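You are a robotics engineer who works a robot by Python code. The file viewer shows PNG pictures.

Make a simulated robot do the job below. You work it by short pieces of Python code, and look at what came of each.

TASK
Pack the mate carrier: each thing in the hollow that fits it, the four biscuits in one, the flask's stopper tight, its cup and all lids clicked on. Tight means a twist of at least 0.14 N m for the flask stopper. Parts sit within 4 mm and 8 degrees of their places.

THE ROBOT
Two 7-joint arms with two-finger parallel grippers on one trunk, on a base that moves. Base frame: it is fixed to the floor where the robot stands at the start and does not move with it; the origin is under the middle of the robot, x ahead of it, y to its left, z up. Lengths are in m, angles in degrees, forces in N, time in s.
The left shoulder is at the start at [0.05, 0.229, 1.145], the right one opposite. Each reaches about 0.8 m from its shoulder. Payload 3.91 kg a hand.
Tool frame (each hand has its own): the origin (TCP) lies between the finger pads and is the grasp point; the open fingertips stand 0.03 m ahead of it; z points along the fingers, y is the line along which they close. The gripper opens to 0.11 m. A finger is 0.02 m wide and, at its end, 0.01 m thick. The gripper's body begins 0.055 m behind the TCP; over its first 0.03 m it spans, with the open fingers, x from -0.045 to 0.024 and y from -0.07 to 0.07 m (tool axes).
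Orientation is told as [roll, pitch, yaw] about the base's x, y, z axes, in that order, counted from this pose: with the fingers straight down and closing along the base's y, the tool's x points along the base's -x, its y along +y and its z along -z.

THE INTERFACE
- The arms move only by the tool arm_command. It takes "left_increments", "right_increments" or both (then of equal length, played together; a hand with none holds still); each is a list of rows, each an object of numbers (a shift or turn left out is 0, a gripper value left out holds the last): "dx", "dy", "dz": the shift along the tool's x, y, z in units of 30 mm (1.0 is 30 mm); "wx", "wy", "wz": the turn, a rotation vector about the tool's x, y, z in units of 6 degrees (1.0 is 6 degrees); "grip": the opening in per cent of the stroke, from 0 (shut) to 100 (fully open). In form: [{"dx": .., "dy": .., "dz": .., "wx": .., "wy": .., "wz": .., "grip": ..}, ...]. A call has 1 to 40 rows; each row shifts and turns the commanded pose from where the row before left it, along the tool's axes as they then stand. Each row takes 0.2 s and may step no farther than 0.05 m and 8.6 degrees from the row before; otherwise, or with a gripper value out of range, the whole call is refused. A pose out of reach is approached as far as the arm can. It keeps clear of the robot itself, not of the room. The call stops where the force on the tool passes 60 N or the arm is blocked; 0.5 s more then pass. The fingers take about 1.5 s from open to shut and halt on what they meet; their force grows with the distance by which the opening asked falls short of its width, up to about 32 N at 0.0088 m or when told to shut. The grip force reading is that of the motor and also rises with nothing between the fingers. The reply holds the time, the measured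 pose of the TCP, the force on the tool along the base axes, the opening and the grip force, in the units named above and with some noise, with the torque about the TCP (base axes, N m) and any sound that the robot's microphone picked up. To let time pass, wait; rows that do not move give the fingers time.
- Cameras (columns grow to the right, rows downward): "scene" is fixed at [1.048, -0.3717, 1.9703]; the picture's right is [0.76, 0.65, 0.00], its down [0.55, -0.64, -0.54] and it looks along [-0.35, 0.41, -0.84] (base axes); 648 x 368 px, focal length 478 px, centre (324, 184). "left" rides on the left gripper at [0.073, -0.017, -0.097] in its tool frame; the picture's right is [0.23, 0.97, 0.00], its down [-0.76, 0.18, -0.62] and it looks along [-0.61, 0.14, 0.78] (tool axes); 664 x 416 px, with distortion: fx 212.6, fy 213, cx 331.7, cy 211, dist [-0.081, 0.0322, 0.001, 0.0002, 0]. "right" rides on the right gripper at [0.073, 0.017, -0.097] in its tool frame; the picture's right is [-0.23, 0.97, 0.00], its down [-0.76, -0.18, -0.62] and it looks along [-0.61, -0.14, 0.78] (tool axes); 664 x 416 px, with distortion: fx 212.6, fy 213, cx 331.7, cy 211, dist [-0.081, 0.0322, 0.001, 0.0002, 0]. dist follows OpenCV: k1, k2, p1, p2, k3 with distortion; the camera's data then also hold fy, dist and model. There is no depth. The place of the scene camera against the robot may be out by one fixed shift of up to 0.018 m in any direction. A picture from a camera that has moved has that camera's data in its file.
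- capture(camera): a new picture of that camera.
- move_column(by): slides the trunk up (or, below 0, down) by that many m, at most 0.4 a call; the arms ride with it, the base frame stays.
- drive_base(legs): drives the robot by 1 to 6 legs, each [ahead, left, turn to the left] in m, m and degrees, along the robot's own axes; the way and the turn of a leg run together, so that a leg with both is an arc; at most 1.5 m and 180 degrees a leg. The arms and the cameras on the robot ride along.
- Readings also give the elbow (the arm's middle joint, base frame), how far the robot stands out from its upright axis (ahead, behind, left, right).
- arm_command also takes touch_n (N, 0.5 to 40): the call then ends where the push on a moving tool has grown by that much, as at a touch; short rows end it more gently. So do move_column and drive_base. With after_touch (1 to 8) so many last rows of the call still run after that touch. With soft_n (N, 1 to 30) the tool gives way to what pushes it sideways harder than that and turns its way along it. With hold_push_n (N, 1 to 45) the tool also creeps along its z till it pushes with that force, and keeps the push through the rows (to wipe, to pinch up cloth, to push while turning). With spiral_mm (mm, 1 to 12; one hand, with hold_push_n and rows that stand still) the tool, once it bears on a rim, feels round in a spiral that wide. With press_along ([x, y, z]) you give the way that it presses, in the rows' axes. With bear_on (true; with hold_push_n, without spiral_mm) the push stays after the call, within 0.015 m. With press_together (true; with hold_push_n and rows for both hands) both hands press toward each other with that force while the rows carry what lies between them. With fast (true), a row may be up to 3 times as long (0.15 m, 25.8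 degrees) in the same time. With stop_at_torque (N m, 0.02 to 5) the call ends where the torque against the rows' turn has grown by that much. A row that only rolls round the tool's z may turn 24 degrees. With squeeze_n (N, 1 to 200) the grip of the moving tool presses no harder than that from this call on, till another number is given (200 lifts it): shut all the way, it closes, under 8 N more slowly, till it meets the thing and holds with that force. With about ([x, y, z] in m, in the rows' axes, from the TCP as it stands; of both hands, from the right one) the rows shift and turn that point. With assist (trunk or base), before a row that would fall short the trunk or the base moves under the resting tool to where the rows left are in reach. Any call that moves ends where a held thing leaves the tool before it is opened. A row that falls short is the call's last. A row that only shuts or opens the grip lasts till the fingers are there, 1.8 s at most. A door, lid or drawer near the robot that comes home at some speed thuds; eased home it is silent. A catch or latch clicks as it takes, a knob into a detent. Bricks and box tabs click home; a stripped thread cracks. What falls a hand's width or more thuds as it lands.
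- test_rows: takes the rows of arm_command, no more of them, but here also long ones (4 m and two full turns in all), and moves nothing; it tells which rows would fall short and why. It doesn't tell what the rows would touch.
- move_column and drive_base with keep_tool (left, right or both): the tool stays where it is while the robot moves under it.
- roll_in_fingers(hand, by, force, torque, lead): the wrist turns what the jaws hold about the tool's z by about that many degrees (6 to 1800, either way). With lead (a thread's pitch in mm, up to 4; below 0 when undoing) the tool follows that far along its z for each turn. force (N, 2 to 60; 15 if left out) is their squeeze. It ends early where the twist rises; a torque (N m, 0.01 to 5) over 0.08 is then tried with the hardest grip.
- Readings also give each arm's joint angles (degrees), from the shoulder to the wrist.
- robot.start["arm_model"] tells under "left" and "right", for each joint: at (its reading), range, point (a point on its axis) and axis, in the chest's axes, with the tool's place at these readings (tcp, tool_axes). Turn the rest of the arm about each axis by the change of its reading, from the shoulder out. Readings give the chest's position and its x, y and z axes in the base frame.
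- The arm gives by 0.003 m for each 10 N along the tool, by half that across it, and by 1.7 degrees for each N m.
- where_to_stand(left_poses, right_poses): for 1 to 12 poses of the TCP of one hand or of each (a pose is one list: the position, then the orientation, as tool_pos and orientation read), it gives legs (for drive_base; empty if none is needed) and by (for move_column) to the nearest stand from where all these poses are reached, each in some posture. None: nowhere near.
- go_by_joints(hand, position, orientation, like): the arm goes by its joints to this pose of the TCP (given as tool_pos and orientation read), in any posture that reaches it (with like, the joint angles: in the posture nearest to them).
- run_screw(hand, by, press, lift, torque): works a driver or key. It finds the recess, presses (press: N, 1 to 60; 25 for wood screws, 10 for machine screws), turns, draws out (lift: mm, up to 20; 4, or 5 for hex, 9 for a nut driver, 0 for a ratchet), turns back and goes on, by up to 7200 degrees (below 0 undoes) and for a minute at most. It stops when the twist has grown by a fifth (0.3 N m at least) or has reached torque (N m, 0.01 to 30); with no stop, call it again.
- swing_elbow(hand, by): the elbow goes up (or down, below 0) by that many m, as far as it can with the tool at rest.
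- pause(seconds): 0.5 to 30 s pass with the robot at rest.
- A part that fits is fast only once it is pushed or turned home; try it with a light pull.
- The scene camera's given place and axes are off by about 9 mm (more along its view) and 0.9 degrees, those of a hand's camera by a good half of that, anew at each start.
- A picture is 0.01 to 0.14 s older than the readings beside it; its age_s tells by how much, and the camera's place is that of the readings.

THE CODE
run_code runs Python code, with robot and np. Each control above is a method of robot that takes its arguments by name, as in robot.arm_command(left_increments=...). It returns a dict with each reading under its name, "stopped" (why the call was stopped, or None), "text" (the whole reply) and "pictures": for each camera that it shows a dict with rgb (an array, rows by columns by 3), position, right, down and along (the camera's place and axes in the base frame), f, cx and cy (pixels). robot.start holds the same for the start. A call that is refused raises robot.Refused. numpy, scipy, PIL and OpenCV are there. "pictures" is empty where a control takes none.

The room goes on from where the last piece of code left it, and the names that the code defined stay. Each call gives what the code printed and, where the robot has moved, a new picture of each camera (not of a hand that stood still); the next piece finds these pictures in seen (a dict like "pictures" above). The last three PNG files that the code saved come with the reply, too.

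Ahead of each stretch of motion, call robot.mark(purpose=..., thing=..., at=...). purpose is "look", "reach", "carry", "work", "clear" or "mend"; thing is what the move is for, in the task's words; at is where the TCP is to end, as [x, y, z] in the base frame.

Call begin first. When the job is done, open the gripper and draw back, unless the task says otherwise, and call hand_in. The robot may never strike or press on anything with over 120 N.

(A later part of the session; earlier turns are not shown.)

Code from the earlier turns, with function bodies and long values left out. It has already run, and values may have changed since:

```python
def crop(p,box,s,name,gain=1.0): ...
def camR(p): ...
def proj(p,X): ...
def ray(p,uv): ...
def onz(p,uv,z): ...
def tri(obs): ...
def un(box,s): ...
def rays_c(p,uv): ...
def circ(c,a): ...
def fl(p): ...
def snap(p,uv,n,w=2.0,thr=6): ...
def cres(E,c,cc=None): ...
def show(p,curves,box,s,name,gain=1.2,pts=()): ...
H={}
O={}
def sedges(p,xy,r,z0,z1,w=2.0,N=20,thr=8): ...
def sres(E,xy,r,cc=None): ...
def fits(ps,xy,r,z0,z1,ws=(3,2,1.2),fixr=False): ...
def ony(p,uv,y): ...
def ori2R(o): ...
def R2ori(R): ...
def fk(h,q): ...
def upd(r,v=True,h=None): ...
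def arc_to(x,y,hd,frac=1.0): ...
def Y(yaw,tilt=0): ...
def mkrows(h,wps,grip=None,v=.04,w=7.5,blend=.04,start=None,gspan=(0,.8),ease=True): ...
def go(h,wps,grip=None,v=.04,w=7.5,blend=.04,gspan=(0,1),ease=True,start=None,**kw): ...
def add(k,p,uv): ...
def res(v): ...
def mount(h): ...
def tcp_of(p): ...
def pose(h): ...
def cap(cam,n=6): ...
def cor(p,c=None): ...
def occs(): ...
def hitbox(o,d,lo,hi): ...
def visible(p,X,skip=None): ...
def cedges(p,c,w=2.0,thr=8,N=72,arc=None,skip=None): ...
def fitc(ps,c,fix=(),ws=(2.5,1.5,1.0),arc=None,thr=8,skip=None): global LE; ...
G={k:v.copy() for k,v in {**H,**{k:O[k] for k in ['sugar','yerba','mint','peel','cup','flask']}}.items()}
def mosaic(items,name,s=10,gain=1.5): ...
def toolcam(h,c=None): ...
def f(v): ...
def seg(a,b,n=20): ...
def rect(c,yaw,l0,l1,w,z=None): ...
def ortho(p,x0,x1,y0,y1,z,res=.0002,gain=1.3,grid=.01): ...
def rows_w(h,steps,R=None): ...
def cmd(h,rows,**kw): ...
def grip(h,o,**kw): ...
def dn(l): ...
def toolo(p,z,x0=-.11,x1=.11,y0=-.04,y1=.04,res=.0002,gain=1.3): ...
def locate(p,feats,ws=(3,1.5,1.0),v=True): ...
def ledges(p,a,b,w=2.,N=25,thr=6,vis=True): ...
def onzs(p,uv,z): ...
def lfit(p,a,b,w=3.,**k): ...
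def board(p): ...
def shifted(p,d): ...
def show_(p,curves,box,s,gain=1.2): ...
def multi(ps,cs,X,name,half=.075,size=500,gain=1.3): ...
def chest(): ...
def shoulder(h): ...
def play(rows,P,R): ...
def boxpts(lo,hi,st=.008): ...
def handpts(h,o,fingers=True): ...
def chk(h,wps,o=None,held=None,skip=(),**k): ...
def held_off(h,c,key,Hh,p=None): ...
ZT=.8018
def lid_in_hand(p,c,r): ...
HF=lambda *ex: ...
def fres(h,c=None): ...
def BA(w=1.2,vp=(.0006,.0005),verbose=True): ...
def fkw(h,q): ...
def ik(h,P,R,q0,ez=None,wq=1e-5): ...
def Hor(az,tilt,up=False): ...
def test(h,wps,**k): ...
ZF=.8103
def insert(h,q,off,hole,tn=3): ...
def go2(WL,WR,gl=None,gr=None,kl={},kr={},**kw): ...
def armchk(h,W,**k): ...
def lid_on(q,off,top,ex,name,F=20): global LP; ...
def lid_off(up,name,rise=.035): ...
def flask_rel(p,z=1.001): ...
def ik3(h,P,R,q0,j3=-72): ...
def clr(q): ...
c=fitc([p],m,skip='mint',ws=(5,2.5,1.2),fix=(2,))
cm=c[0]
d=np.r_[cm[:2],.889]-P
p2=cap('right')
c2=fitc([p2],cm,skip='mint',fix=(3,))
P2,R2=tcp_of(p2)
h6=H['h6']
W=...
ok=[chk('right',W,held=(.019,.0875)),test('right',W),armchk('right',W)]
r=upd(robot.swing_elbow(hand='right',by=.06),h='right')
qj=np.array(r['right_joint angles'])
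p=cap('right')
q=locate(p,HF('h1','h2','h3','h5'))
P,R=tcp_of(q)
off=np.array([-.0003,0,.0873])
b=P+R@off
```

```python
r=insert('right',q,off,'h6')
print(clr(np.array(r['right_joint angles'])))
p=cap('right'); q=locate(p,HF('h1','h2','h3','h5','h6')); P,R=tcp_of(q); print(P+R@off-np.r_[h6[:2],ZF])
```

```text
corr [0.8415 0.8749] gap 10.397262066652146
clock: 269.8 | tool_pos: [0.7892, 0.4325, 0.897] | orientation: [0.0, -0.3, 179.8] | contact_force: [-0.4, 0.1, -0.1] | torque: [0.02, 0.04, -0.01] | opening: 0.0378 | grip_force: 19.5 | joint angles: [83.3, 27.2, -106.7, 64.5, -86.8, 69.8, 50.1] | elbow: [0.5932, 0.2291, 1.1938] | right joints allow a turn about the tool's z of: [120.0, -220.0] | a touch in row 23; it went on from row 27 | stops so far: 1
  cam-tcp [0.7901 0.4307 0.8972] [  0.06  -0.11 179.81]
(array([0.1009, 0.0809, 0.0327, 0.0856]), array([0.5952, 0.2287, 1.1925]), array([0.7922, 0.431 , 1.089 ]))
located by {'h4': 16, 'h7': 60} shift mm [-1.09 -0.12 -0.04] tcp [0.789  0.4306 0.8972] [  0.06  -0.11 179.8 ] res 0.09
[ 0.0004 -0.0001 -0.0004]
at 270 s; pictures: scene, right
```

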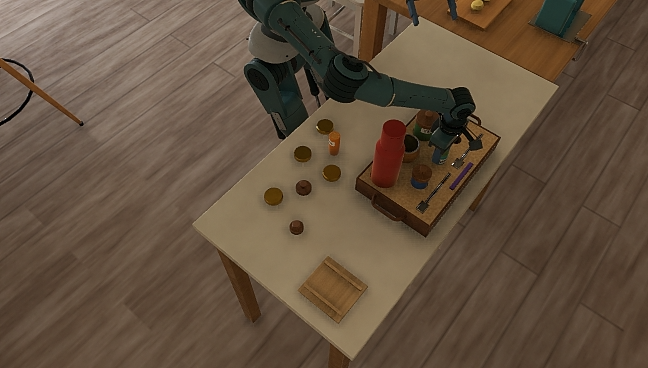

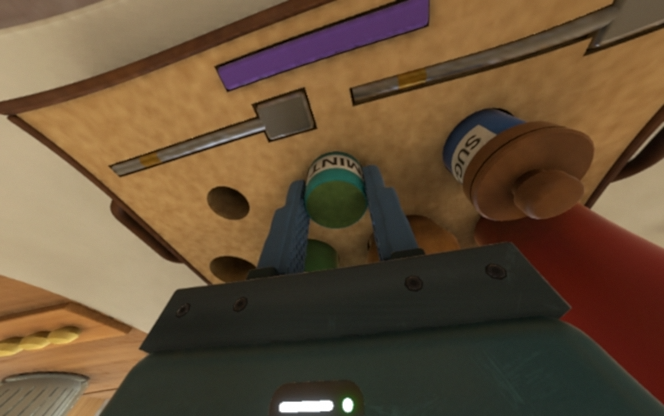

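```python
robot.mark(purpose='clear',thing='mint tin',at=[float(P[0]),float(P[1]),.96])
r=grip('right',.054)
p=cap('right'); q=locate(p,HF('h1','h2','h3','h5','h6'))
TM=fitc([q],np.r_[h6[:2],.8935,.018],fix=(3,),skip='mint',ws=(4,2,1)); print(TM); TM=TM[0]
O['mint']=np.r_[TM[:3],.019]
P,R=pose('right'); L=O['Lm']
W=[([P[0],P[1],.99],None),([.60,.425,.99],None),([.535,.31,.965],None),([L[0],L[1]+.015,.925],None),([L[0],L[1],.872],Y(180))]
ok=[chk('right',W,blend=.05),test('right',W,blend=.05),armchk('right',W)]; print(ok)
if all(ok):
    robot.mark(purpose='reach',thing="mint tin's lid",at=[float(L[0]),float(L[1]),.843])
    r=go('right',W,blend=.05,grip=.04,gspan=(.5,1))
    p=cap('right'); cb=fitc([p],[L[0],L[1],ZT,L[3]],fix=(2,),skip='Lm',arc=(0,75),ws=(5,2,1)); print(cb)
    ct=fitc([p],[cb[0][0],cb[0][1],.8142,cb[0][3]],fix=(2,),skip='Lm',ws=(2,1.5,1)); print(ct)
    multi([p],[cb[0],ct[0],np.r_[ct[0][:2],.831,.01]],ct[0][:3],'a.png',size=800,half=.035,gain=1.6)
```

```text
clock: 270.6 | tool_pos: [0.7892, 0.4323, 0.897] | orientation: [0.0, -0.3, 179.8] | contact_force: [-0.4, -0.9, -0.1] | mean force: [0.22, 0.14, -0.16] | torque: [0.01, -0.01, 0.02] | opening: 0.0535 | grip_force: 0.0 | joint angles: [83.3, 27.2, -106.7, 64.6, -86.8, 69.8, 50.1] | elbow: [0.5932, 0.2291, 1.1938] | right joints allow a turn about the tool's z of: [120.0, -220.0] | stops so far: 1
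  cam-tcp [0.7901 0.4306 0.8971] [  0.06  -0.11 179.79]
located by {'h7': 60} shift mm [-1.03 -0.21  0.14] tcp [0.7891 0.4303 0.8973] [  0.06  -0.11 179.79] res 0.08
(array([0.7886, 0.4302, 0.8937, 0.018 ]), 0.14, 61)
reach 0.259..0.535 {'peel': 38, 'B4': 39, 'Lm': 33, 'kn': 21, 'gourd': 33, 'sugar': 27, 'yerba': 18, 'flask': 38, 'mint': 5, 'carrier': 12}
18 every row is in reach
arm-flask clearance 0.039 [  92.   97. -127.  119. -109.   60.   40.] [ 0.3354 -0.0166  1.2186]
[np.True_, True, np.True_]
clock: 274.7 | tool_pos: [0.5447, 0.1325, 0.8717] | orientation: [-0.1, -0.1, -179.7] | contact_force: [-0.9, -0.4, 0.8] | torque: [-0.01, -0.01, -0.02] | opening: 0.0389 | grip_force: 0.0 | joint angles: [83.8, 97.0, -119.5, 119.4, -108.4, 59.1, 39.2] | elbow: [0.3361, -0.0188, 1.2206] | right joints allow a turn about the tool's z of: [130.0, -210.0] | stops so far: 1
  rows 18 err mm [-2.3 -0.8 -1.2] deg [0.15 0.07 0.44]
(array([0.5447, 0.1314, 0.8018, 0.0222]), 0.12, 72)
(array([0.5448, 0.1315, 0.8142, 0.0225]), 0.12, 57)
at 275 s; pictures: scene, right, a.png
```

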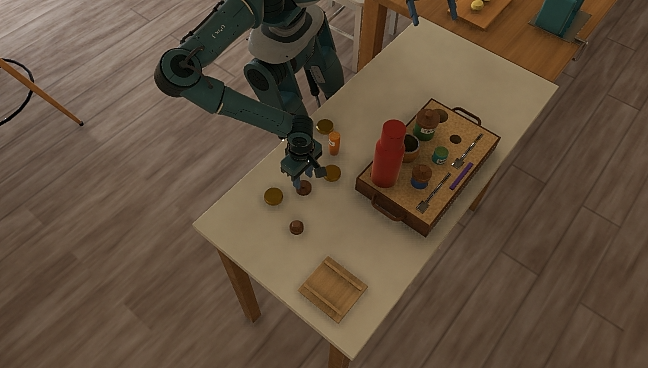

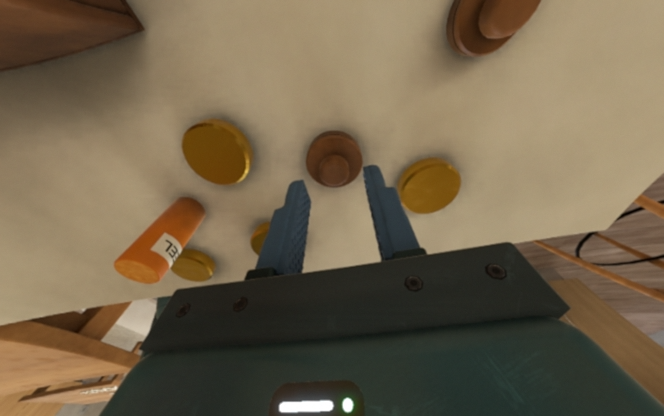

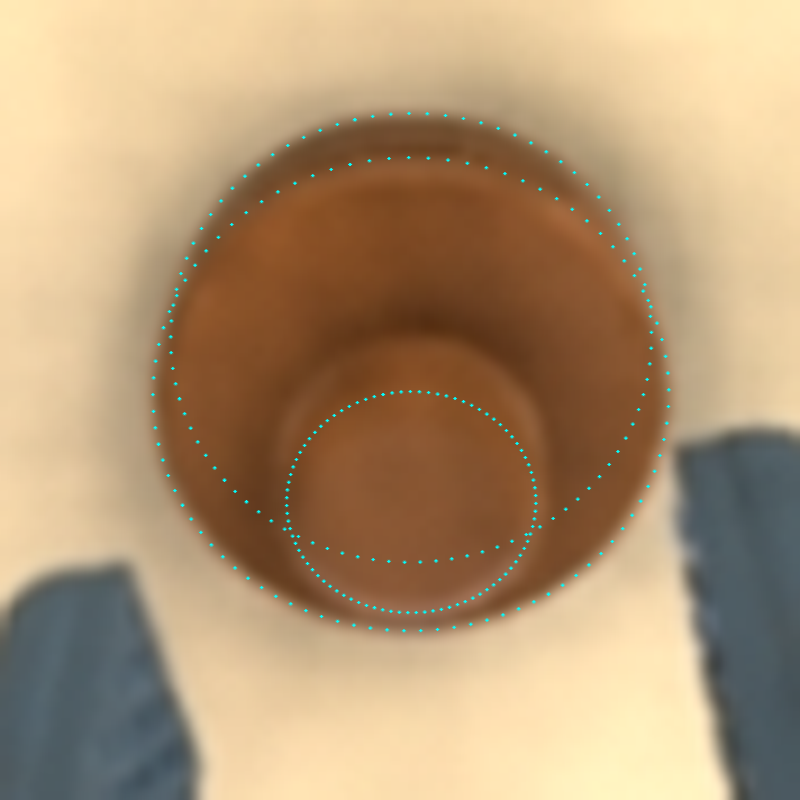

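```python
pLm=p
def lid_grab(p,cb,ct,key):
    P,R=tcp_of(p); xy=(cb[0][:2]+ct[0][:2])/2; d=np.r_[xy,.8435]-P
    r=cmd('right',rows_w('right',[d*[.6,.6,.3],d*[.4,.4,.35],d*[0,0,.23],d*[0,0,.12]]))
    r=grip('right',0,squeeze_n=30)
    p=cap('right'); rr=(cb[0][3]+ct[0][3])/2
    off,c=lid_in_hand(p,np.r_[xy,.8142],rr)
    multi([p],[c,np.r_[c[:2],c[2]-.0124,rr]],c[:3],'a.png',size=700,half=.035,gain=1.6)
    return off,rr
off,rr=lid_grab(p,cb,ct,'Lm')
```

```text
clock: 276.0 | tool_pos: [0.5473, 0.1339, 0.8456] | orientation: [-0.1, -0.1, -179.7] | contact_force: [1.1, -0.6, 0.0] | torque: [-0.02, 0.0, 0.0] | opening: 0.0389 | grip_force: 0.1 | joint angles: [80.9, 92.7, -121.9, 115.7, -109.9, 53.6, 41.3] | elbow: [0.3587, -0.0117, 1.2185] | right joints allow a turn about the tool's z of: [130.0, -210.0] | stops so far: 1
  cam-tcp [0.5472 0.1314 0.8433] [  -0.1    -0.08 -179.66]
clock: 276.7 | tool_pos: [0.5472, 0.1339, 0.8455] | orientation: [-0.1, -0.1, -179.7] | contact_force: [0.5, -0.2, -0.2] | mean force: [0.21, -0.06, 0.27] | torque: [-0.01, -0.03, 0.03] | opening: 0.0202 | grip_force: 31.8 | joint angles: [80.9, 92.7, -121.9, 115.7, -110.0, 53.6, 41.3] | elbow: [0.3587, -0.0117, 1.2185] | right joints allow a turn about the tool's z of: [130.0, -210.0] | stops so far: 1
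  cam-tcp [0.5472 0.1314 0.8432] [  -0.09   -0.09 -179.66]
lid bottom in tool [-0.0027 -0.0003  0.0465] 0.298411991143531
at 277 s; pictures: scene, right, a.png
```

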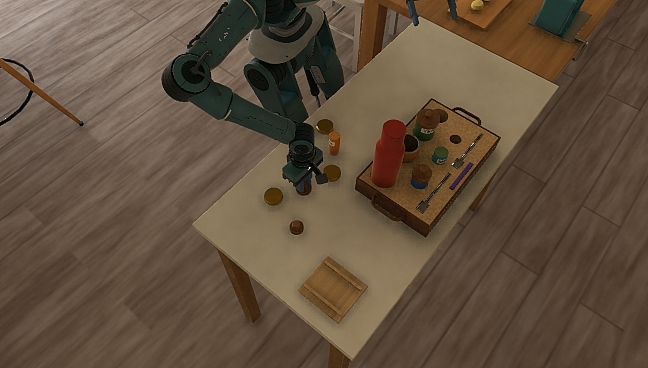

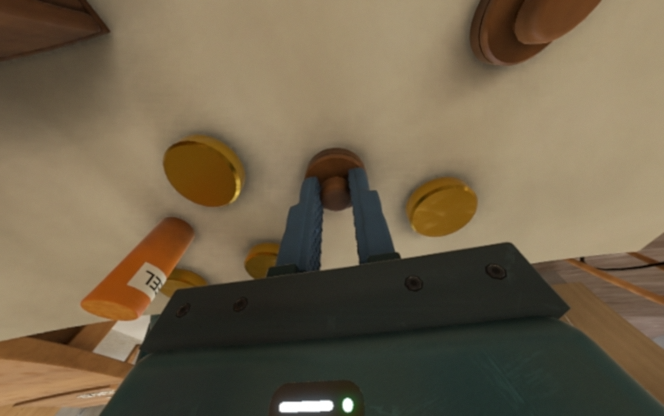

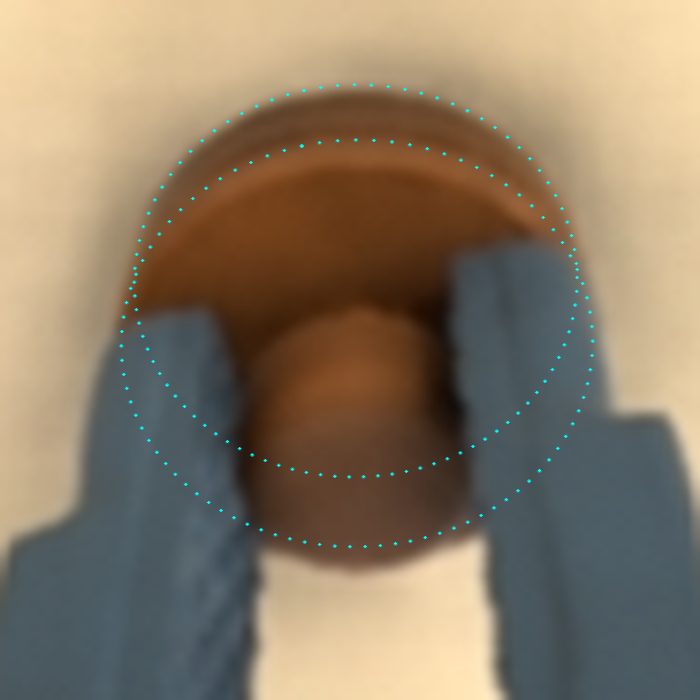

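```python
def lid_fit(p,rr,z=ZT,name='a.png'):
    P,R=tcp_of(p); p=dict(p); p['occ']=[]
    cb=fitc([p],[P[0],P[1],z,rr],fix=(2,3),arc=(0,70),ws=(3,2,1)); cb2=fitc([p],cb[0],fix=(2,),arc=(0,80),ws=(2,1))
    off=R.T@(cb[0][:3]-P); print(cb,cb2,off)
    multi([p],[cb[0],cb[0]+[0,0,.0124,0],np.r_[cb[0][:2],z+.0292,.01]],cb[0][:3]+[0,0,.012],name,size=700,half=.035,gain=1.6)
    return off
pg=cap('right'); off=lid_fit(pg,.0222)
```

```text
(array([0.5461, 0.1313, 0.8018, 0.0222]), 0.12, 64) (array([0.5462, 0.1313, 0.8018, 0.0221]), 0.12, 60) [-0.001   0.0002  0.0414]
at 277 s; pictures: a.png
```

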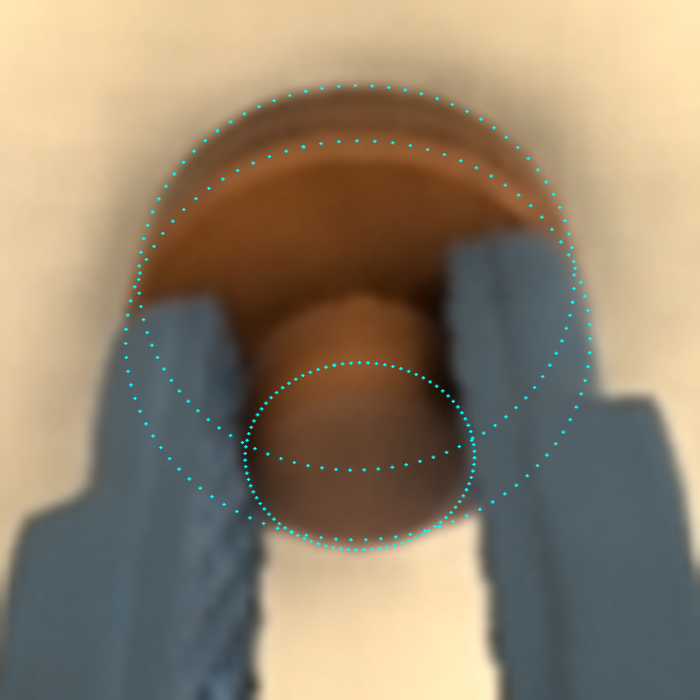

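```python
O.pop('Lm',None); P,R=pose('right'); T=TM[:3]-Y(180)@off+[0,0,.009]
W=[([P[0],P[1],.92],None),([.535,.31,.975],None),([.60,.425,1.0],None),([T[0],T[1],1.0],None),(T,Y(180))]
ok=[chk('right',W,held=(.0225,.0414),blend=.05),test('right',W,blend=.05),armchk('right',W)]; print(ok)
if all(ok):
    robot.mark(purpose='carry',thing="mint tin's lid",at=(T-[0,0,.018]).tolist())
    r=go('right',W,blend=.05)
    print(clr(np.array(r['right_joint angles'])))
    p=cap('right'); q=locate(p,HF('h1','h2','h3','h5','h6')); P,R=tcp_of(q); b=P+R@off; print(b-TM[:3])
    multi([q],[np.r_[TM[:3],.019],np.r_[b,.0222],np.r_[b+[0,0,.0124],.0222],h6],TM[:3],'a.png',size=800,half=.045,gain=1.5)
```

```text
reach 0.256..0.524 {'peel': 35, 'B4': 38, 'gourd': 33, 'yerba': 15, 'flask': 38, 'mint': 9}
18 every row is in reach
arm-flask clearance 0.064 [  88.   30. -106.   69.  -86.   74.   52.] [0.5946 0.2163 1.2152]
[np.True_, True, np.True_]
clock: 280.7 | tool_pos: [0.7904, 0.4301, 0.9451] | orientation: [0.0, 0.1, 179.8] | contact_force: [0.3, 0.1, 0.0] | torque: [0.06, 0.0, 0.0] | opening: 0.0202 | grip_force: 32.0 | joint angles: [85.2, 30.0, -100.1, 68.8, -89.4, 76.7, 51.5] | elbow: [0.59, 0.2143, 1.2031] | right joints allow a turn about the tool's z of: [120.0, -220.0] | stops so far: 1
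  rows 18 err mm [0.2 0.3 1.5] deg [ 0.11 -0.11 -0.2 ]
(array([0.116 , 0.096 , 0.0611, 0.1002]), array([0.5933, 0.2147, 1.2052]), array([0.7916, 0.4302, 1.1371]))
located by {'h4': 45, 'h7': 60} shift mm [ 0.16 -0.58  0.31] tcp [0.79   0.4301 0.946 ] [ -0.11   0.11 179.79] res 0.27
[ 0.0004 -0.0002  0.0108]
at 281 s; pictures: scene, right, a.png
```

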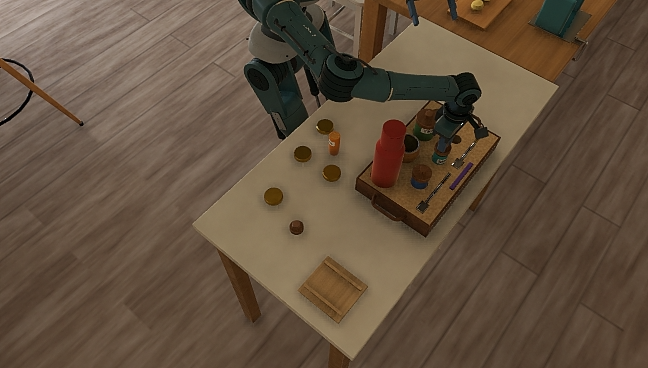

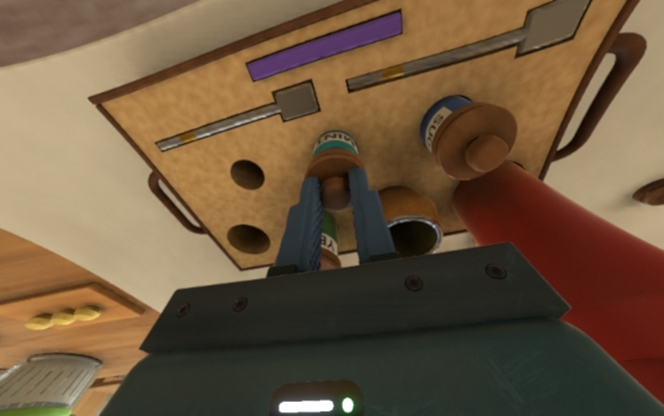

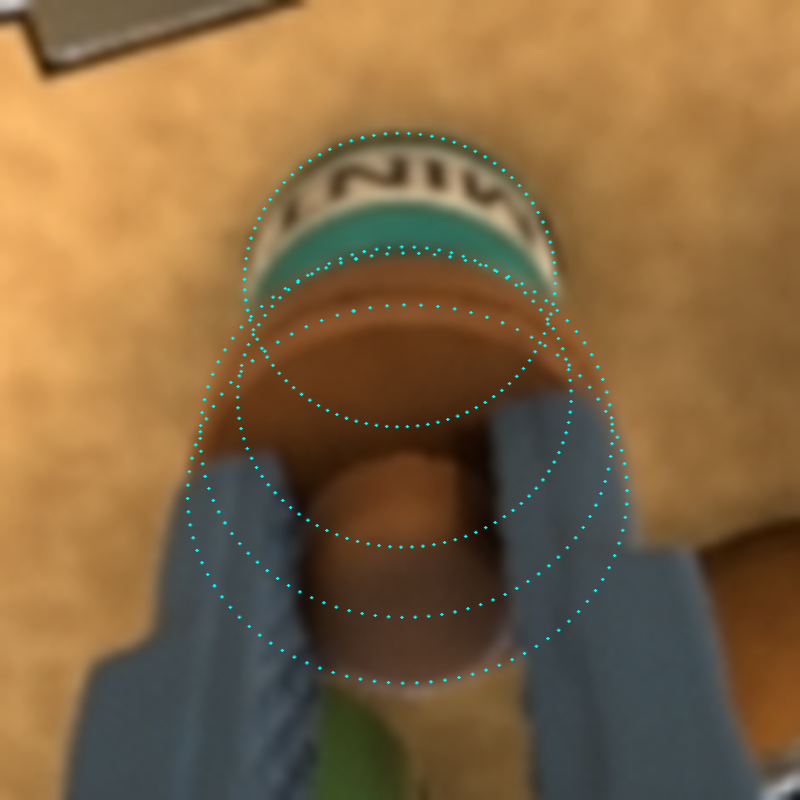

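```python
ph=p
up=lid_on(q,off,TM,('h1','h2','h3','h5','h6'),"mint tin's lid")
print(up)
if up is not False: mosaic([(ph,(290,105,385,220)),(LP,(290,105,385,220))],'a.png',s=7)
```

```text
clock: 284.1 | tool_pos: [0.7897, 0.4315, 0.9298] | orientation: [0.0, 0.1, 179.8] | contact_force: [0.2, -0.9, 0.4] | torque: [0.0, 0.01, -0.02] | opening: 0.0202 | grip_force: 32.0 | joint angles: [83.5, 29.5, -100.5, 67.8, -90.1, 75.1, 51.2] | elbow: [0.5923, 0.2157, 1.194] | right joints allow a turn about the tool's z of: [120.0, -220.0] | stops so far: 1 | stopped in row 14 (right hand): the force on the tool changed by as much as was asked; the commanded pose now lies on the row's line, as far along as the tool got
  cam-tcp [0.7885 0.4309 0.9291] [ -0.13  -0.02 179.76]
located by {'h4': 36, 'h7': 60} shift mm [ 0.51 -1.23 -0.86] tcp [0.789  0.4297 0.9282] [ -0.13  -0.01 179.76] res 0.18
depth [-0.5921 -0.5847 -6.9827]
clock: 285.4 | tool_pos: [0.7912, 0.431, 0.9274] | orientation: [-0.2, 0.3, 179.6] | contact_force: [-2.3, -1.1, 18.8] | mean force: [-1.17, -1.21, 14.01] | torque: [-0.02, 0.12, -0.02] | opening: 0.0202 | grip_force: 31.4 | joint angles: [83.0, 29.2, -100.3, 66.9, -90.3, 74.6, 50.9] | elbow: [0.5905, 0.2172, 1.1964] | right joints allow a turn about the tool's z of: [120.0, -220.0] | heard: snap | stops so far: 1
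  cam-tcp [0.7912 0.4301 0.9269] [ -0.35   0.38 179.64]
located by {'h4': 33, 'h7': 60} shift mm [-0.84 -0.07 -0.53] tcp [0.7904 0.4301 0.9264] [ -0.34   0.38 179.63] res 0.21
depth [ 1.0565 -0.0516 -8.7892]
clock: 286.7 | tool_pos: [0.7904, 0.4299, 0.9318] | orientation: [-0.2, 0.0, 179.7] | contact_force: [0.0, 0.7, -1.0] | mean force: [0.28, 0.3, -0.46] | torque: [0.02, -0.02, 0.01] | opening: 0.0202 | grip_force: 32.0 | joint angles: [83.6, 29.8, -100.2, 68.0, -90.1, 75.4, 51.3] | elbow: [0.5886, 0.2146, 1.1978] | right joints allow a turn about the tool's z of: [120.0, -220.0] | stops so far: 1
  cam-tcp [0.7896 0.4299 0.9307] [ -0.24   0.13 179.82]
located by {'h4': 37, 'h7': 60} shift mm [-0.29 -0.89  0.16] tcp [0.7894 0.4291 0.9309] [ -0.24   0.12 179.81] res 0.22
lifted [-1.0481 -1.0023  4.4868]
[-0.001  -0.001   0.0045]
at 287 s; pictures: scene, right, a.png
```

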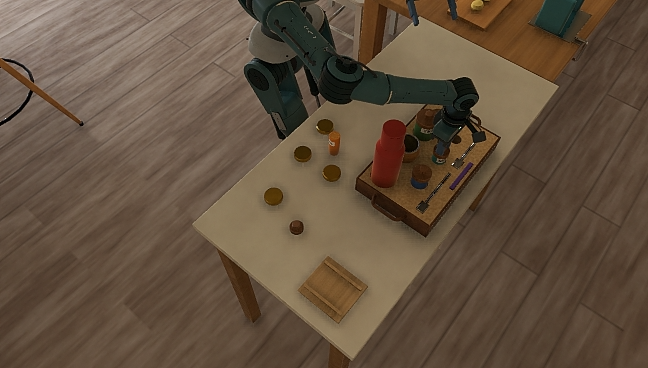

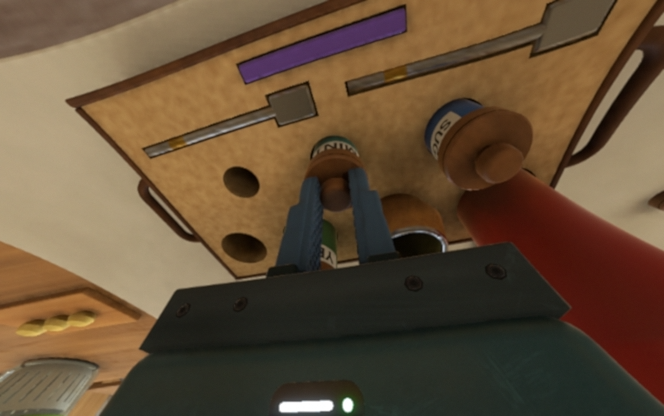

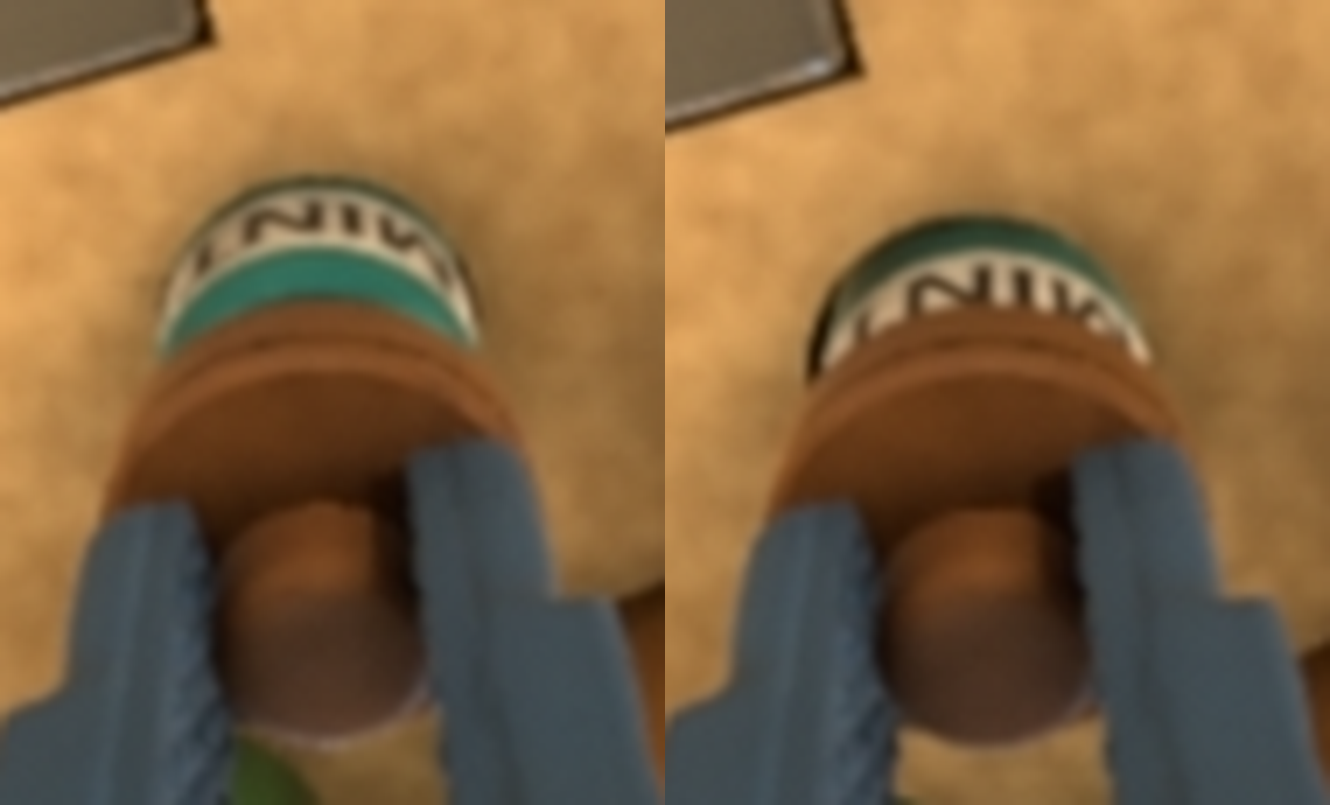

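```python
r=cmd('right',rows_w('right',[[0,.0005,-.0022],[0,.0003,-.0013],[0,0,-.0007]]))
P,R=pose('right'); robot.mark(purpose='clear',thing="mint tin's lid",at=[float(P[0]),float(P[1]),.98])
r=grip('right',.05)
O['mint']=np.r_[TM[:2],.898,.021]; O['mintknob']=np.r_[TM[:2],.915,.009]
m=G['peel']
W=[([P[0],P[1],.99],None),([.60,.425,.99],None),([m[0]+.002,m[1]+.01,.96],None),([m[0],m[1],.92],Y(180))]
ok=[chk('right',W,blend=.05),test('right',W,blend=.05),armchk('right',W)]; print(ok)
```

```text
clock: 287.6 | tool_pos: [0.7911, 0.431, 0.9285] | orientation: [-0.1, 0.0, 179.7] | contact_force: [-1.0, -1.1, -0.1] | torque: [0.02, 0.02, -0.02] | opening: 0.0202 | grip_force: 31.7 | joint angles: [83.2, 29.3, -100.3, 67.4, -90.3, 75.0, 51.1] | elbow: [0.5891, 0.2193, 1.1956] | right joints allow a turn about the tool's z of: [120.0, -220.0] | stops so far: 1
  cam-tcp [0.7908 0.4315 0.9274] [ -0.05   0.05 179.76]
clock: 288.3 | tool_pos: [0.791, 0.4311, 0.9286] | orientation: [-0.1, 0.0, 179.7] | contact_force: [-0.4, -0.1, 0.1] | mean force: [0.04, -0.27, -0.06] | torque: [-0.03, 0.02, 0.0] | opening: 0.0498 | grip_force: 0.1 | joint angles: [83.2, 29.3, -100.3, 67.4, -90.3, 75.0, 51.1] | elbow: [0.5891, 0.2193, 1.1956] | right joints allow a turn about the tool's z of: [120.0, -220.0] | stops so far: 1
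  cam-tcp [0.7908 0.4317 0.9275] [ -0.06   0.04 179.78]
reach 0.251..0.529 {'peel': 15, 'gourd': 35, 'sugar': 31, 'yerba': 19, 'flask': 39, 'mint': 5, 'mintknob': 13}
13 every row is in reach
arm-flask clearance 0.056 [  90.   76. -121.  137. -113.   70.   77.] [0.4453 0.0202 1.2217]
[np.True_, True, np.True_]
at 288 s; pictures: scene, right
```

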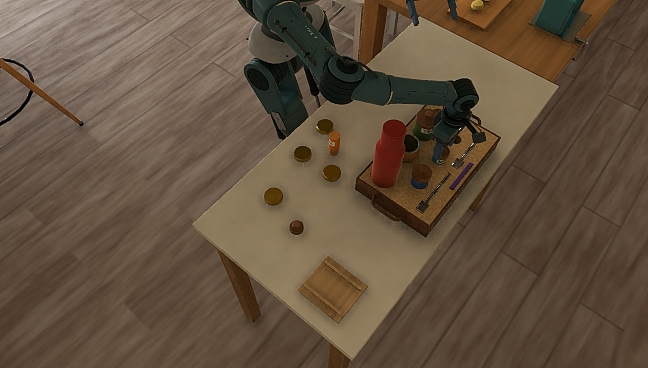

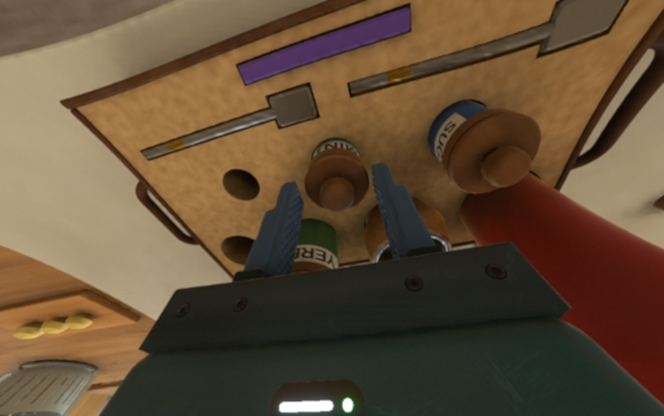

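```python
robot.mark(purpose='reach',thing='peel tin',at=[float(m[0]),float(m[1]),.885])
r=go('right',W,blend=.05)
p=cap('right'); c=fitc([p],m,skip='peel',ws=(5,2.5,1.2),fix=(2,)); print(c)
cb=fitc([p],[c[0][0],c[0][1],ZT,.0155],fix=(2,3),skip='peel',arc=(0,75),ws=(3,2,1)); print(cb)
multi([p],[c[0],cb[0]],m[:3]-[0,0,.03],'a.png',size=900,half=.045,gain=1.3)
```

```text
clock: 291.3 | tool_pos: [0.523, 0.2871, 0.9202] | orientation: [-0.2, 0.1, 179.8] | contact_force: [0.3, -0.6, 0.0] | torque: [0.01, 0.01, 0.0] | opening: 0.0498 | grip_force: 0.0 | joint angles: [80.5, 77.3, -110.3, 136.8, -113.9, 71.7, 76.1] | elbow: [0.4359, 0.0184, 1.2127] | right joints allow a turn about the tool's z of: [90.0, -250.0] | stops so far: 1
  rows 13 err mm [-1.5 -1.5 -1.3] deg [ 0.17 -0.14 -0.16]
(array([0.5242, 0.288 , 0.8792, 0.0149]), 0.2, 61)
(array([0.5251, 0.2874, 0.8018, 0.0155]), 0.24, 45)
at 291 s; pictures: scene, right, a.png
```

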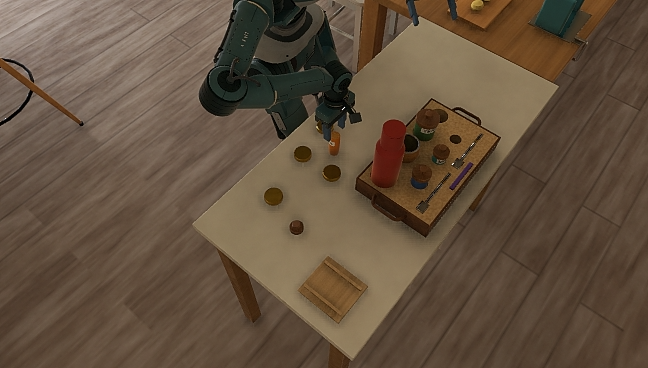

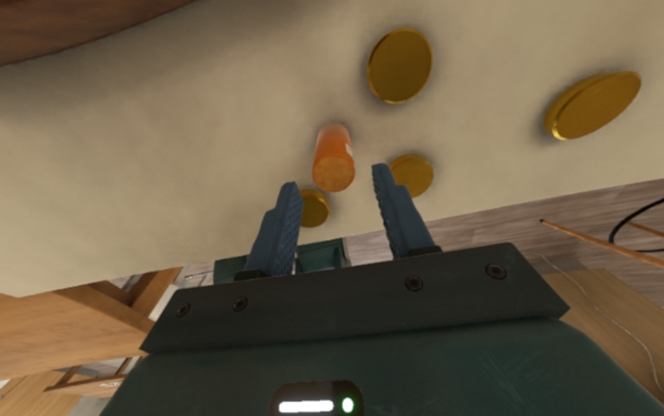

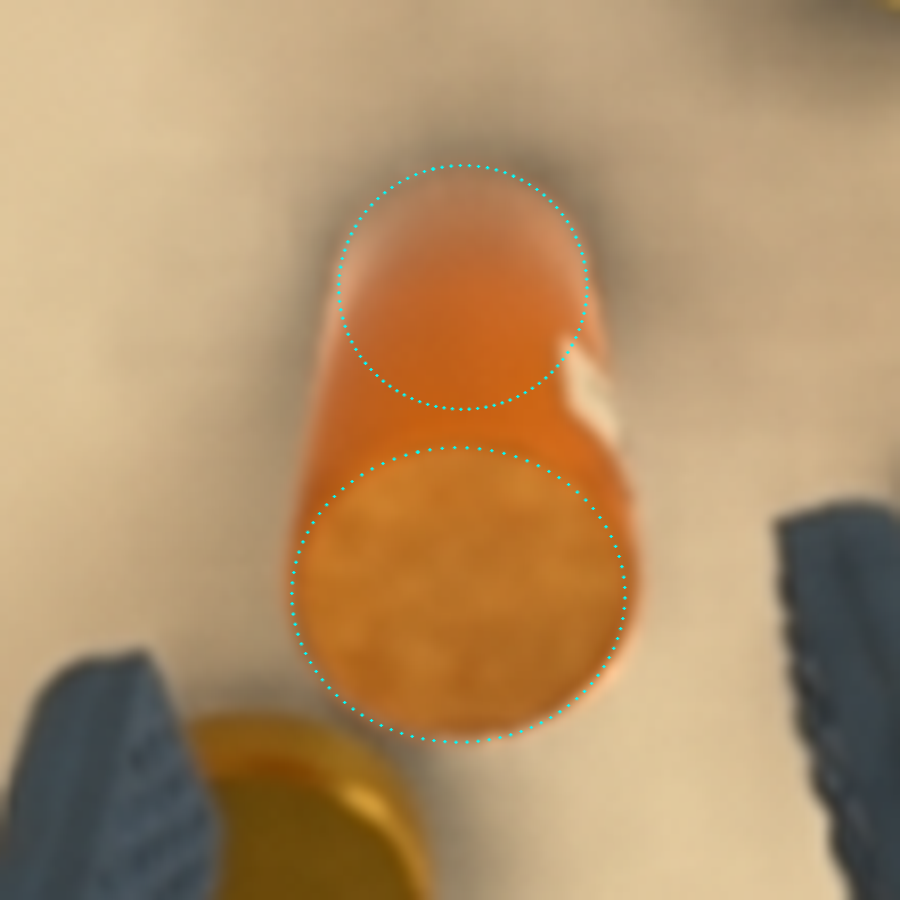

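```python
pPeel=p; cm=c[0].copy(); cm[:2]=(c[0][:2]*.6+cb[0][:2]*.4); P,R=tcp_of(p); d=np.r_[cm[:2],.885]-P
r=cmd('right',rows_w('right',[d*[.6,.6,.25],d*[.4,.4,.35],d*[0,0,.27],d*[0,0,.13]]))
p2=cap('right'); c2=fitc([p2],cm,skip='peel',fix=(3,)); P2,R2=tcp_of(p2); print(c2,R2.T@(c2[0][:3]-P2))
if np.abs(c2[0][:2]-P2[:2]).max()<.0025:
    r=grip('right',0,squeeze_n=20)
    off,p3=held_off('right',cm,'peel',.0774)
    P,R=tcp_of(p3); c3=fitc([p3],cm,skip='peel',fix=(2,),ws=(4,2,1)); print(c3)
    multi([p3],[c3[0],np.r_[c3[0][:2],ZT,.0157]],c3[0][:3]-[0,0,.02],'a.png',size=900,half=.04,gain=1.3)
```

```text
clock: 292.5 | tool_pos: [0.5256, 0.2895, 0.8867] | orientation: [-0.1, 0.1, 179.6] | contact_force: [-0.3, 0.6, -0.6] | torque: [-0.01, 0.03, 0.03] | opening: 0.0498 | grip_force: 0.1 | joint angles: [75.8, 74.2, -112.1, 132.9, -118.9, 67.4, 77.8] | elbow: [0.4481, 0.023, 1.201] | right joints allow a turn about the tool's z of: [90.0, -250.0] | stops so far: 1
  cam-tcp [0.5253 0.2892 0.8862] [ -0.16   0.13 179.76]
(array([0.5242, 0.2891, 0.8794, 0.0149]), 0.18, 55) [-0.0011  0.0001  0.0068]
clock: 293.7 | tool_pos: [0.5256, 0.2895, 0.8867] | orientation: [-0.1, 0.1, 179.6] | contact_force: [0.9, -1.0, -0.2] | mean force: [0.28, 0.1, 0.05] | torque: [0.0, -0.02, 0.01] | opening: 0.0307 | grip_force: 18.2 | joint angles: [75.8, 74.2, -112.1, 132.9, -118.9, 67.4, 77.8] | elbow: [0.4481, 0.023, 1.201] | right joints allow a turn about the tool's z of: [90.0, -250.0] | stops so far: 1
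  cam-tcp [0.5252 0.2892 0.8862] [ -0.17   0.13 179.78]
held (array([0.5235, 0.2896, 0.8786, 0.0149]), 0.12, 38) [-0.0017 -0.0004  0.0075] [-0.0019 -0.0004  0.0849]
(array([0.5239, 0.2895, 0.8792, 0.0148]), 0.1, 37)
at 294 s; pictures: scene, right, a.png
```

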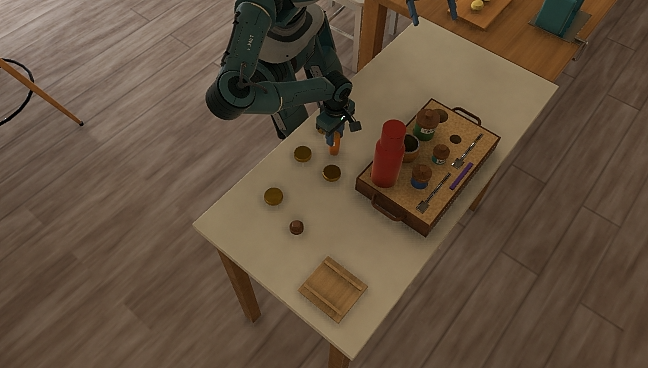

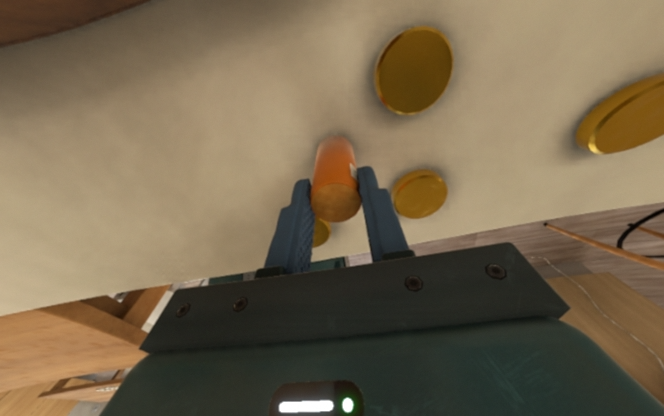

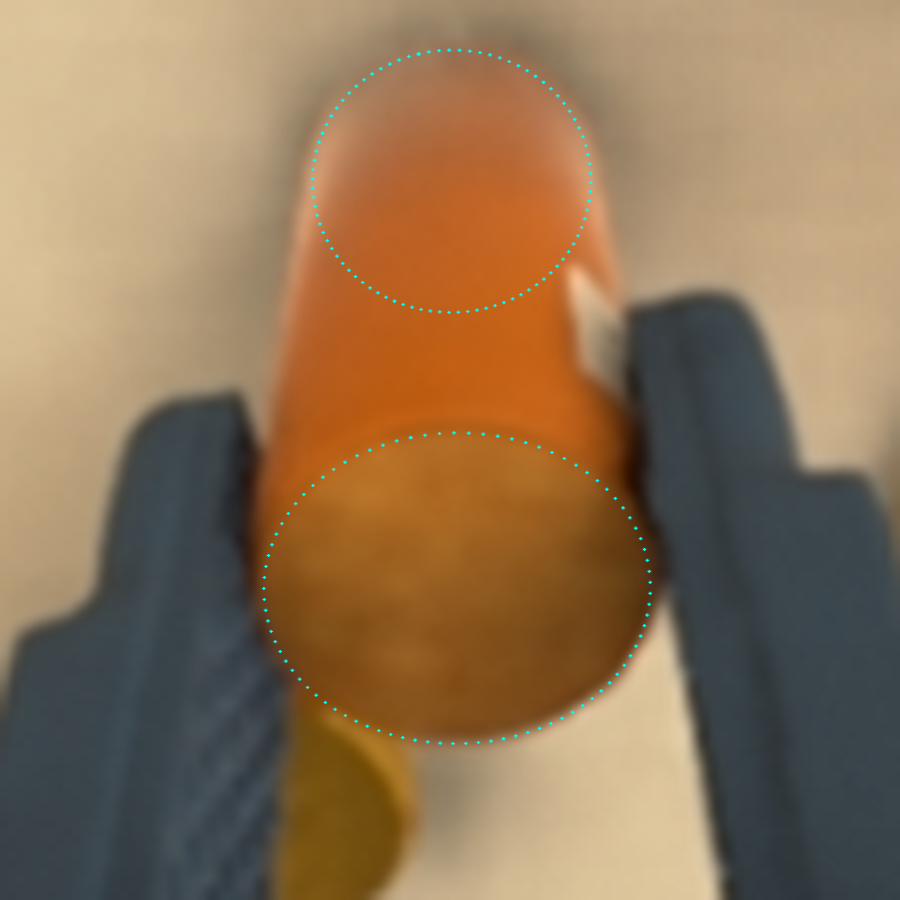

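```python
off=np.array([-.0008,.0001,.0844]); O.pop('peel',None); P,R=pose('right'); h7=H['h7']; T=h7[:3]-Y(180)@off+[0,0,.009]
W=[([P[0],P[1]+.003,.94],None),([.59,.42,1.04],None),([T[0]-.015,T[1]-.005,1.045],None),([T[0],T[1],1.0],None),(T,Y(180))]
ok=[chk('right',W,held=(.0157,.0844)),test('right',W),armchk('right',W)]; print(ok)
if all(ok):
    robot.mark(purpose='carry',thing='peel tin',at=[float(h7[0]),float(h7[1]),.895])
    r=go('right',W,v=.034)
    print(clr(np.array(r['right_joint angles'])))
    p=cap('right'); q=locate(p,HF('h1','h2','h3','h5','h6','h7')); q=locate(p,HF('h1','h2','h3','h5','h6')); P,R=tcp_of(q)
    off2,_=held_off('right',np.r_[P+R@[-.0013,0,.007],.0148],'peel',.0774,p=q)
    b=P+R@off; print(b-h7[:3])
    multi([q],[h7,np.r_[b,.0155]],h7[:3]+[0,0,.015],'a.png',size=800,half=.04)
    multi([q],[],h7[:3]+[0,0,.015],'b.png',size=800,half=.04)
```

```text
reach 0.255..0.551 {'B3': 39, 'yerba': 14, 'carrier': 7}
16 every row is in reach
arm-flask clearance 0.098 [  93.   13. -116.   59.  -73.   70.   54.] [0.6037 0.3026 1.2397]
[np.True_, True, np.True_]
clock: 297.7 | tool_pos: [0.7862, 0.5205, 0.9515] | orientation: [-0.2, -0.1, -179.9] | contact_force: [0.0, -0.3, -0.2] | torque: [0.01, 0.0, 0.01] | opening: 0.0307 | grip_force: 18.1 | joint angles: [84.9, 15.7, -98.9, 58.1, -88.6, 78.7, 54.5] | elbow: [0.599, 0.2947, 1.2017] | right joints allow a turn about the tool's z of: [110.0, -220.0] | stops so far: 1
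  rows 18 err mm [ 0.1 -0.1 -1.8] deg [0.11 0.12 0.26]
(array([0.0972, 0.0772, 0.0906, 0.1773]), array([0.6025, 0.2915, 1.2003]), array([0.7883, 0.5206, 1.1418]))
located by {'h4': 14} shift mm [-0.45 -0.5   0.33] tcp [0.7861 0.52   0.9513] [  -0.11   -0.12 -179.74] res 0.07
located by {'h4': 14, 'h7': 33} shift mm [-0.36 -0.57  0.36] tcp [0.7862 0.52   0.9513] [  -0.11   -0.12 -179.74] res 0.16
held (array([0.7857, 0.5201, 0.9456, 0.0148]), 0.1, 37) [-0.0005 -0.0001  0.0058] [-0.0003 -0.0001  0.0832]
[-0.0005 -0.0006  0.0076]
at 298 s; pictures: scene, right, a.png, b.png
```

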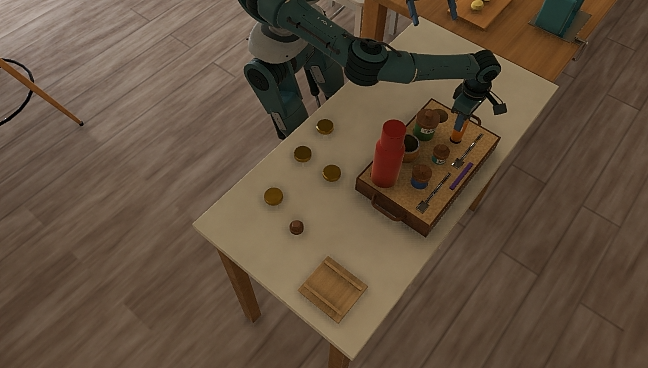

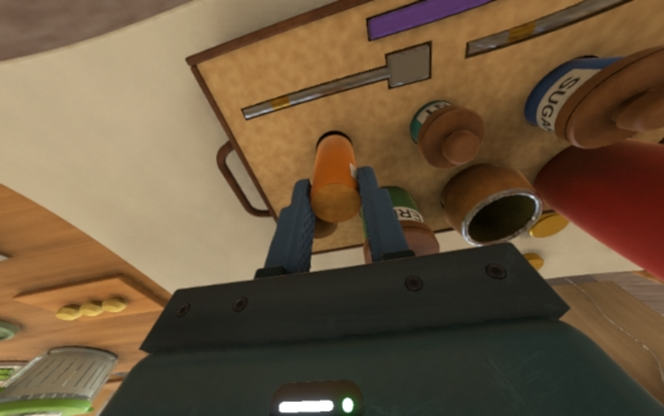

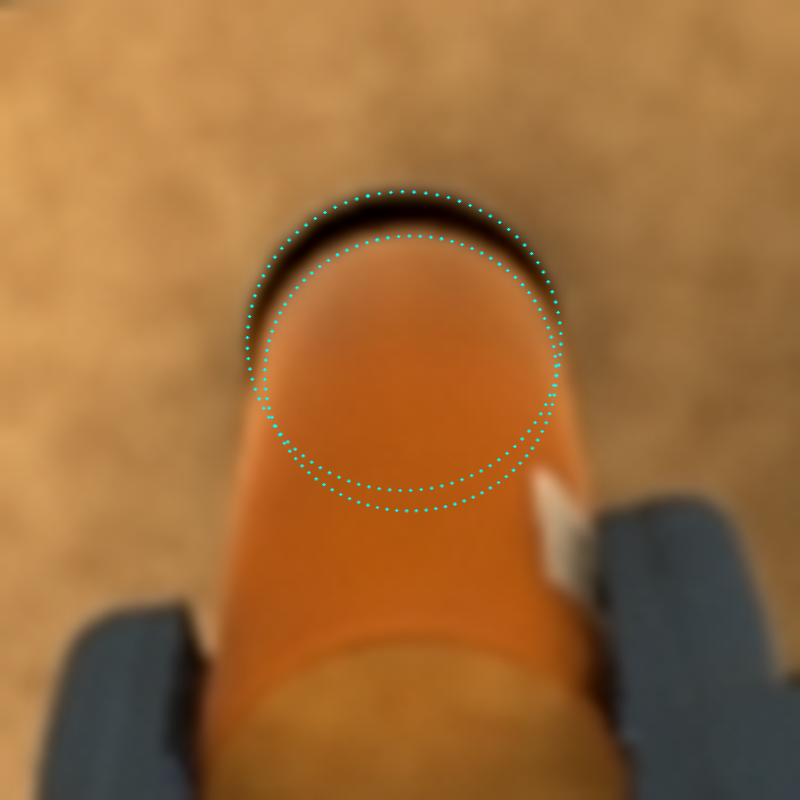

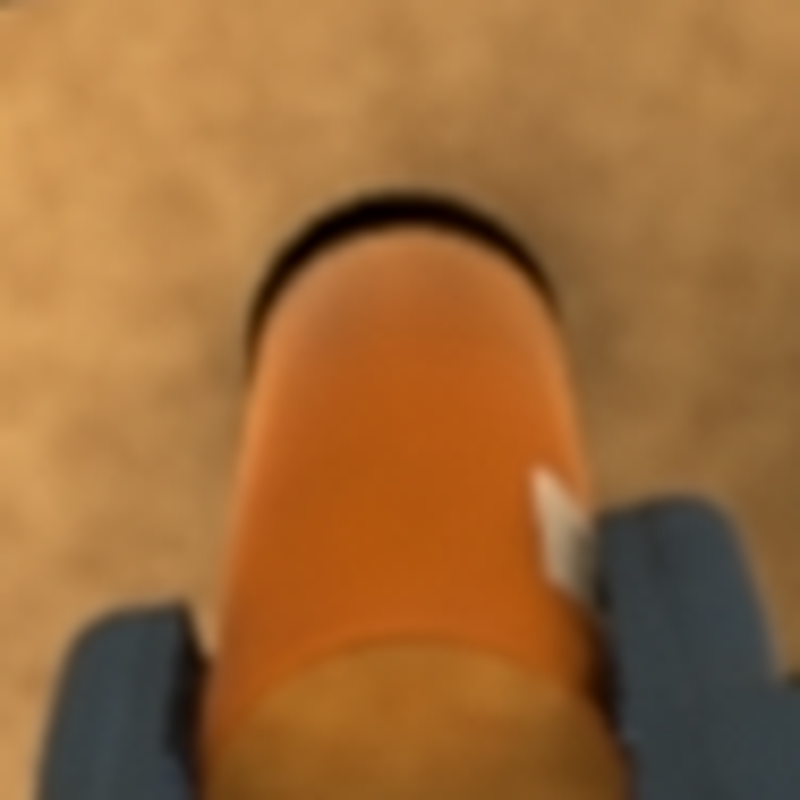

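```python
off=np.array([-.0002,.0001,.0844])
r=insert('right',q,off,'h7')
p=cap('right'); P,R=tcp_of(p); print(P+R@off-np.r_[h7[:2],ZF])
```

```text
corr [-0.1132  0.5535] gap 7.531889934689118
clock: 303.2 | tool_pos: [0.7854, 0.5211, 0.895] | orientation: [-0.2, -0.2, -179.9] | contact_force: [0.5, -0.1, 0.7] | torque: [0.01, 0.02, 0.02] | opening: 0.0307 | grip_force: 17.9 | joint angles: [79.2, 13.2, -100.2, 52.6, -90.6, 73.6, 52.4] | elbow: [0.596, 0.3033, 1.168] | right joints allow a turn about the tool's z of: [120.0, -220.0] | a touch in row 24; it went on from row 27 | stops so far: 1
  cam-tcp [0.7854 0.5217 0.893 ] [  -0.12   -0.15 -179.75]
[-0.0007  0.0012 -0.0017]
at 303 s; pictures: scene, right
```

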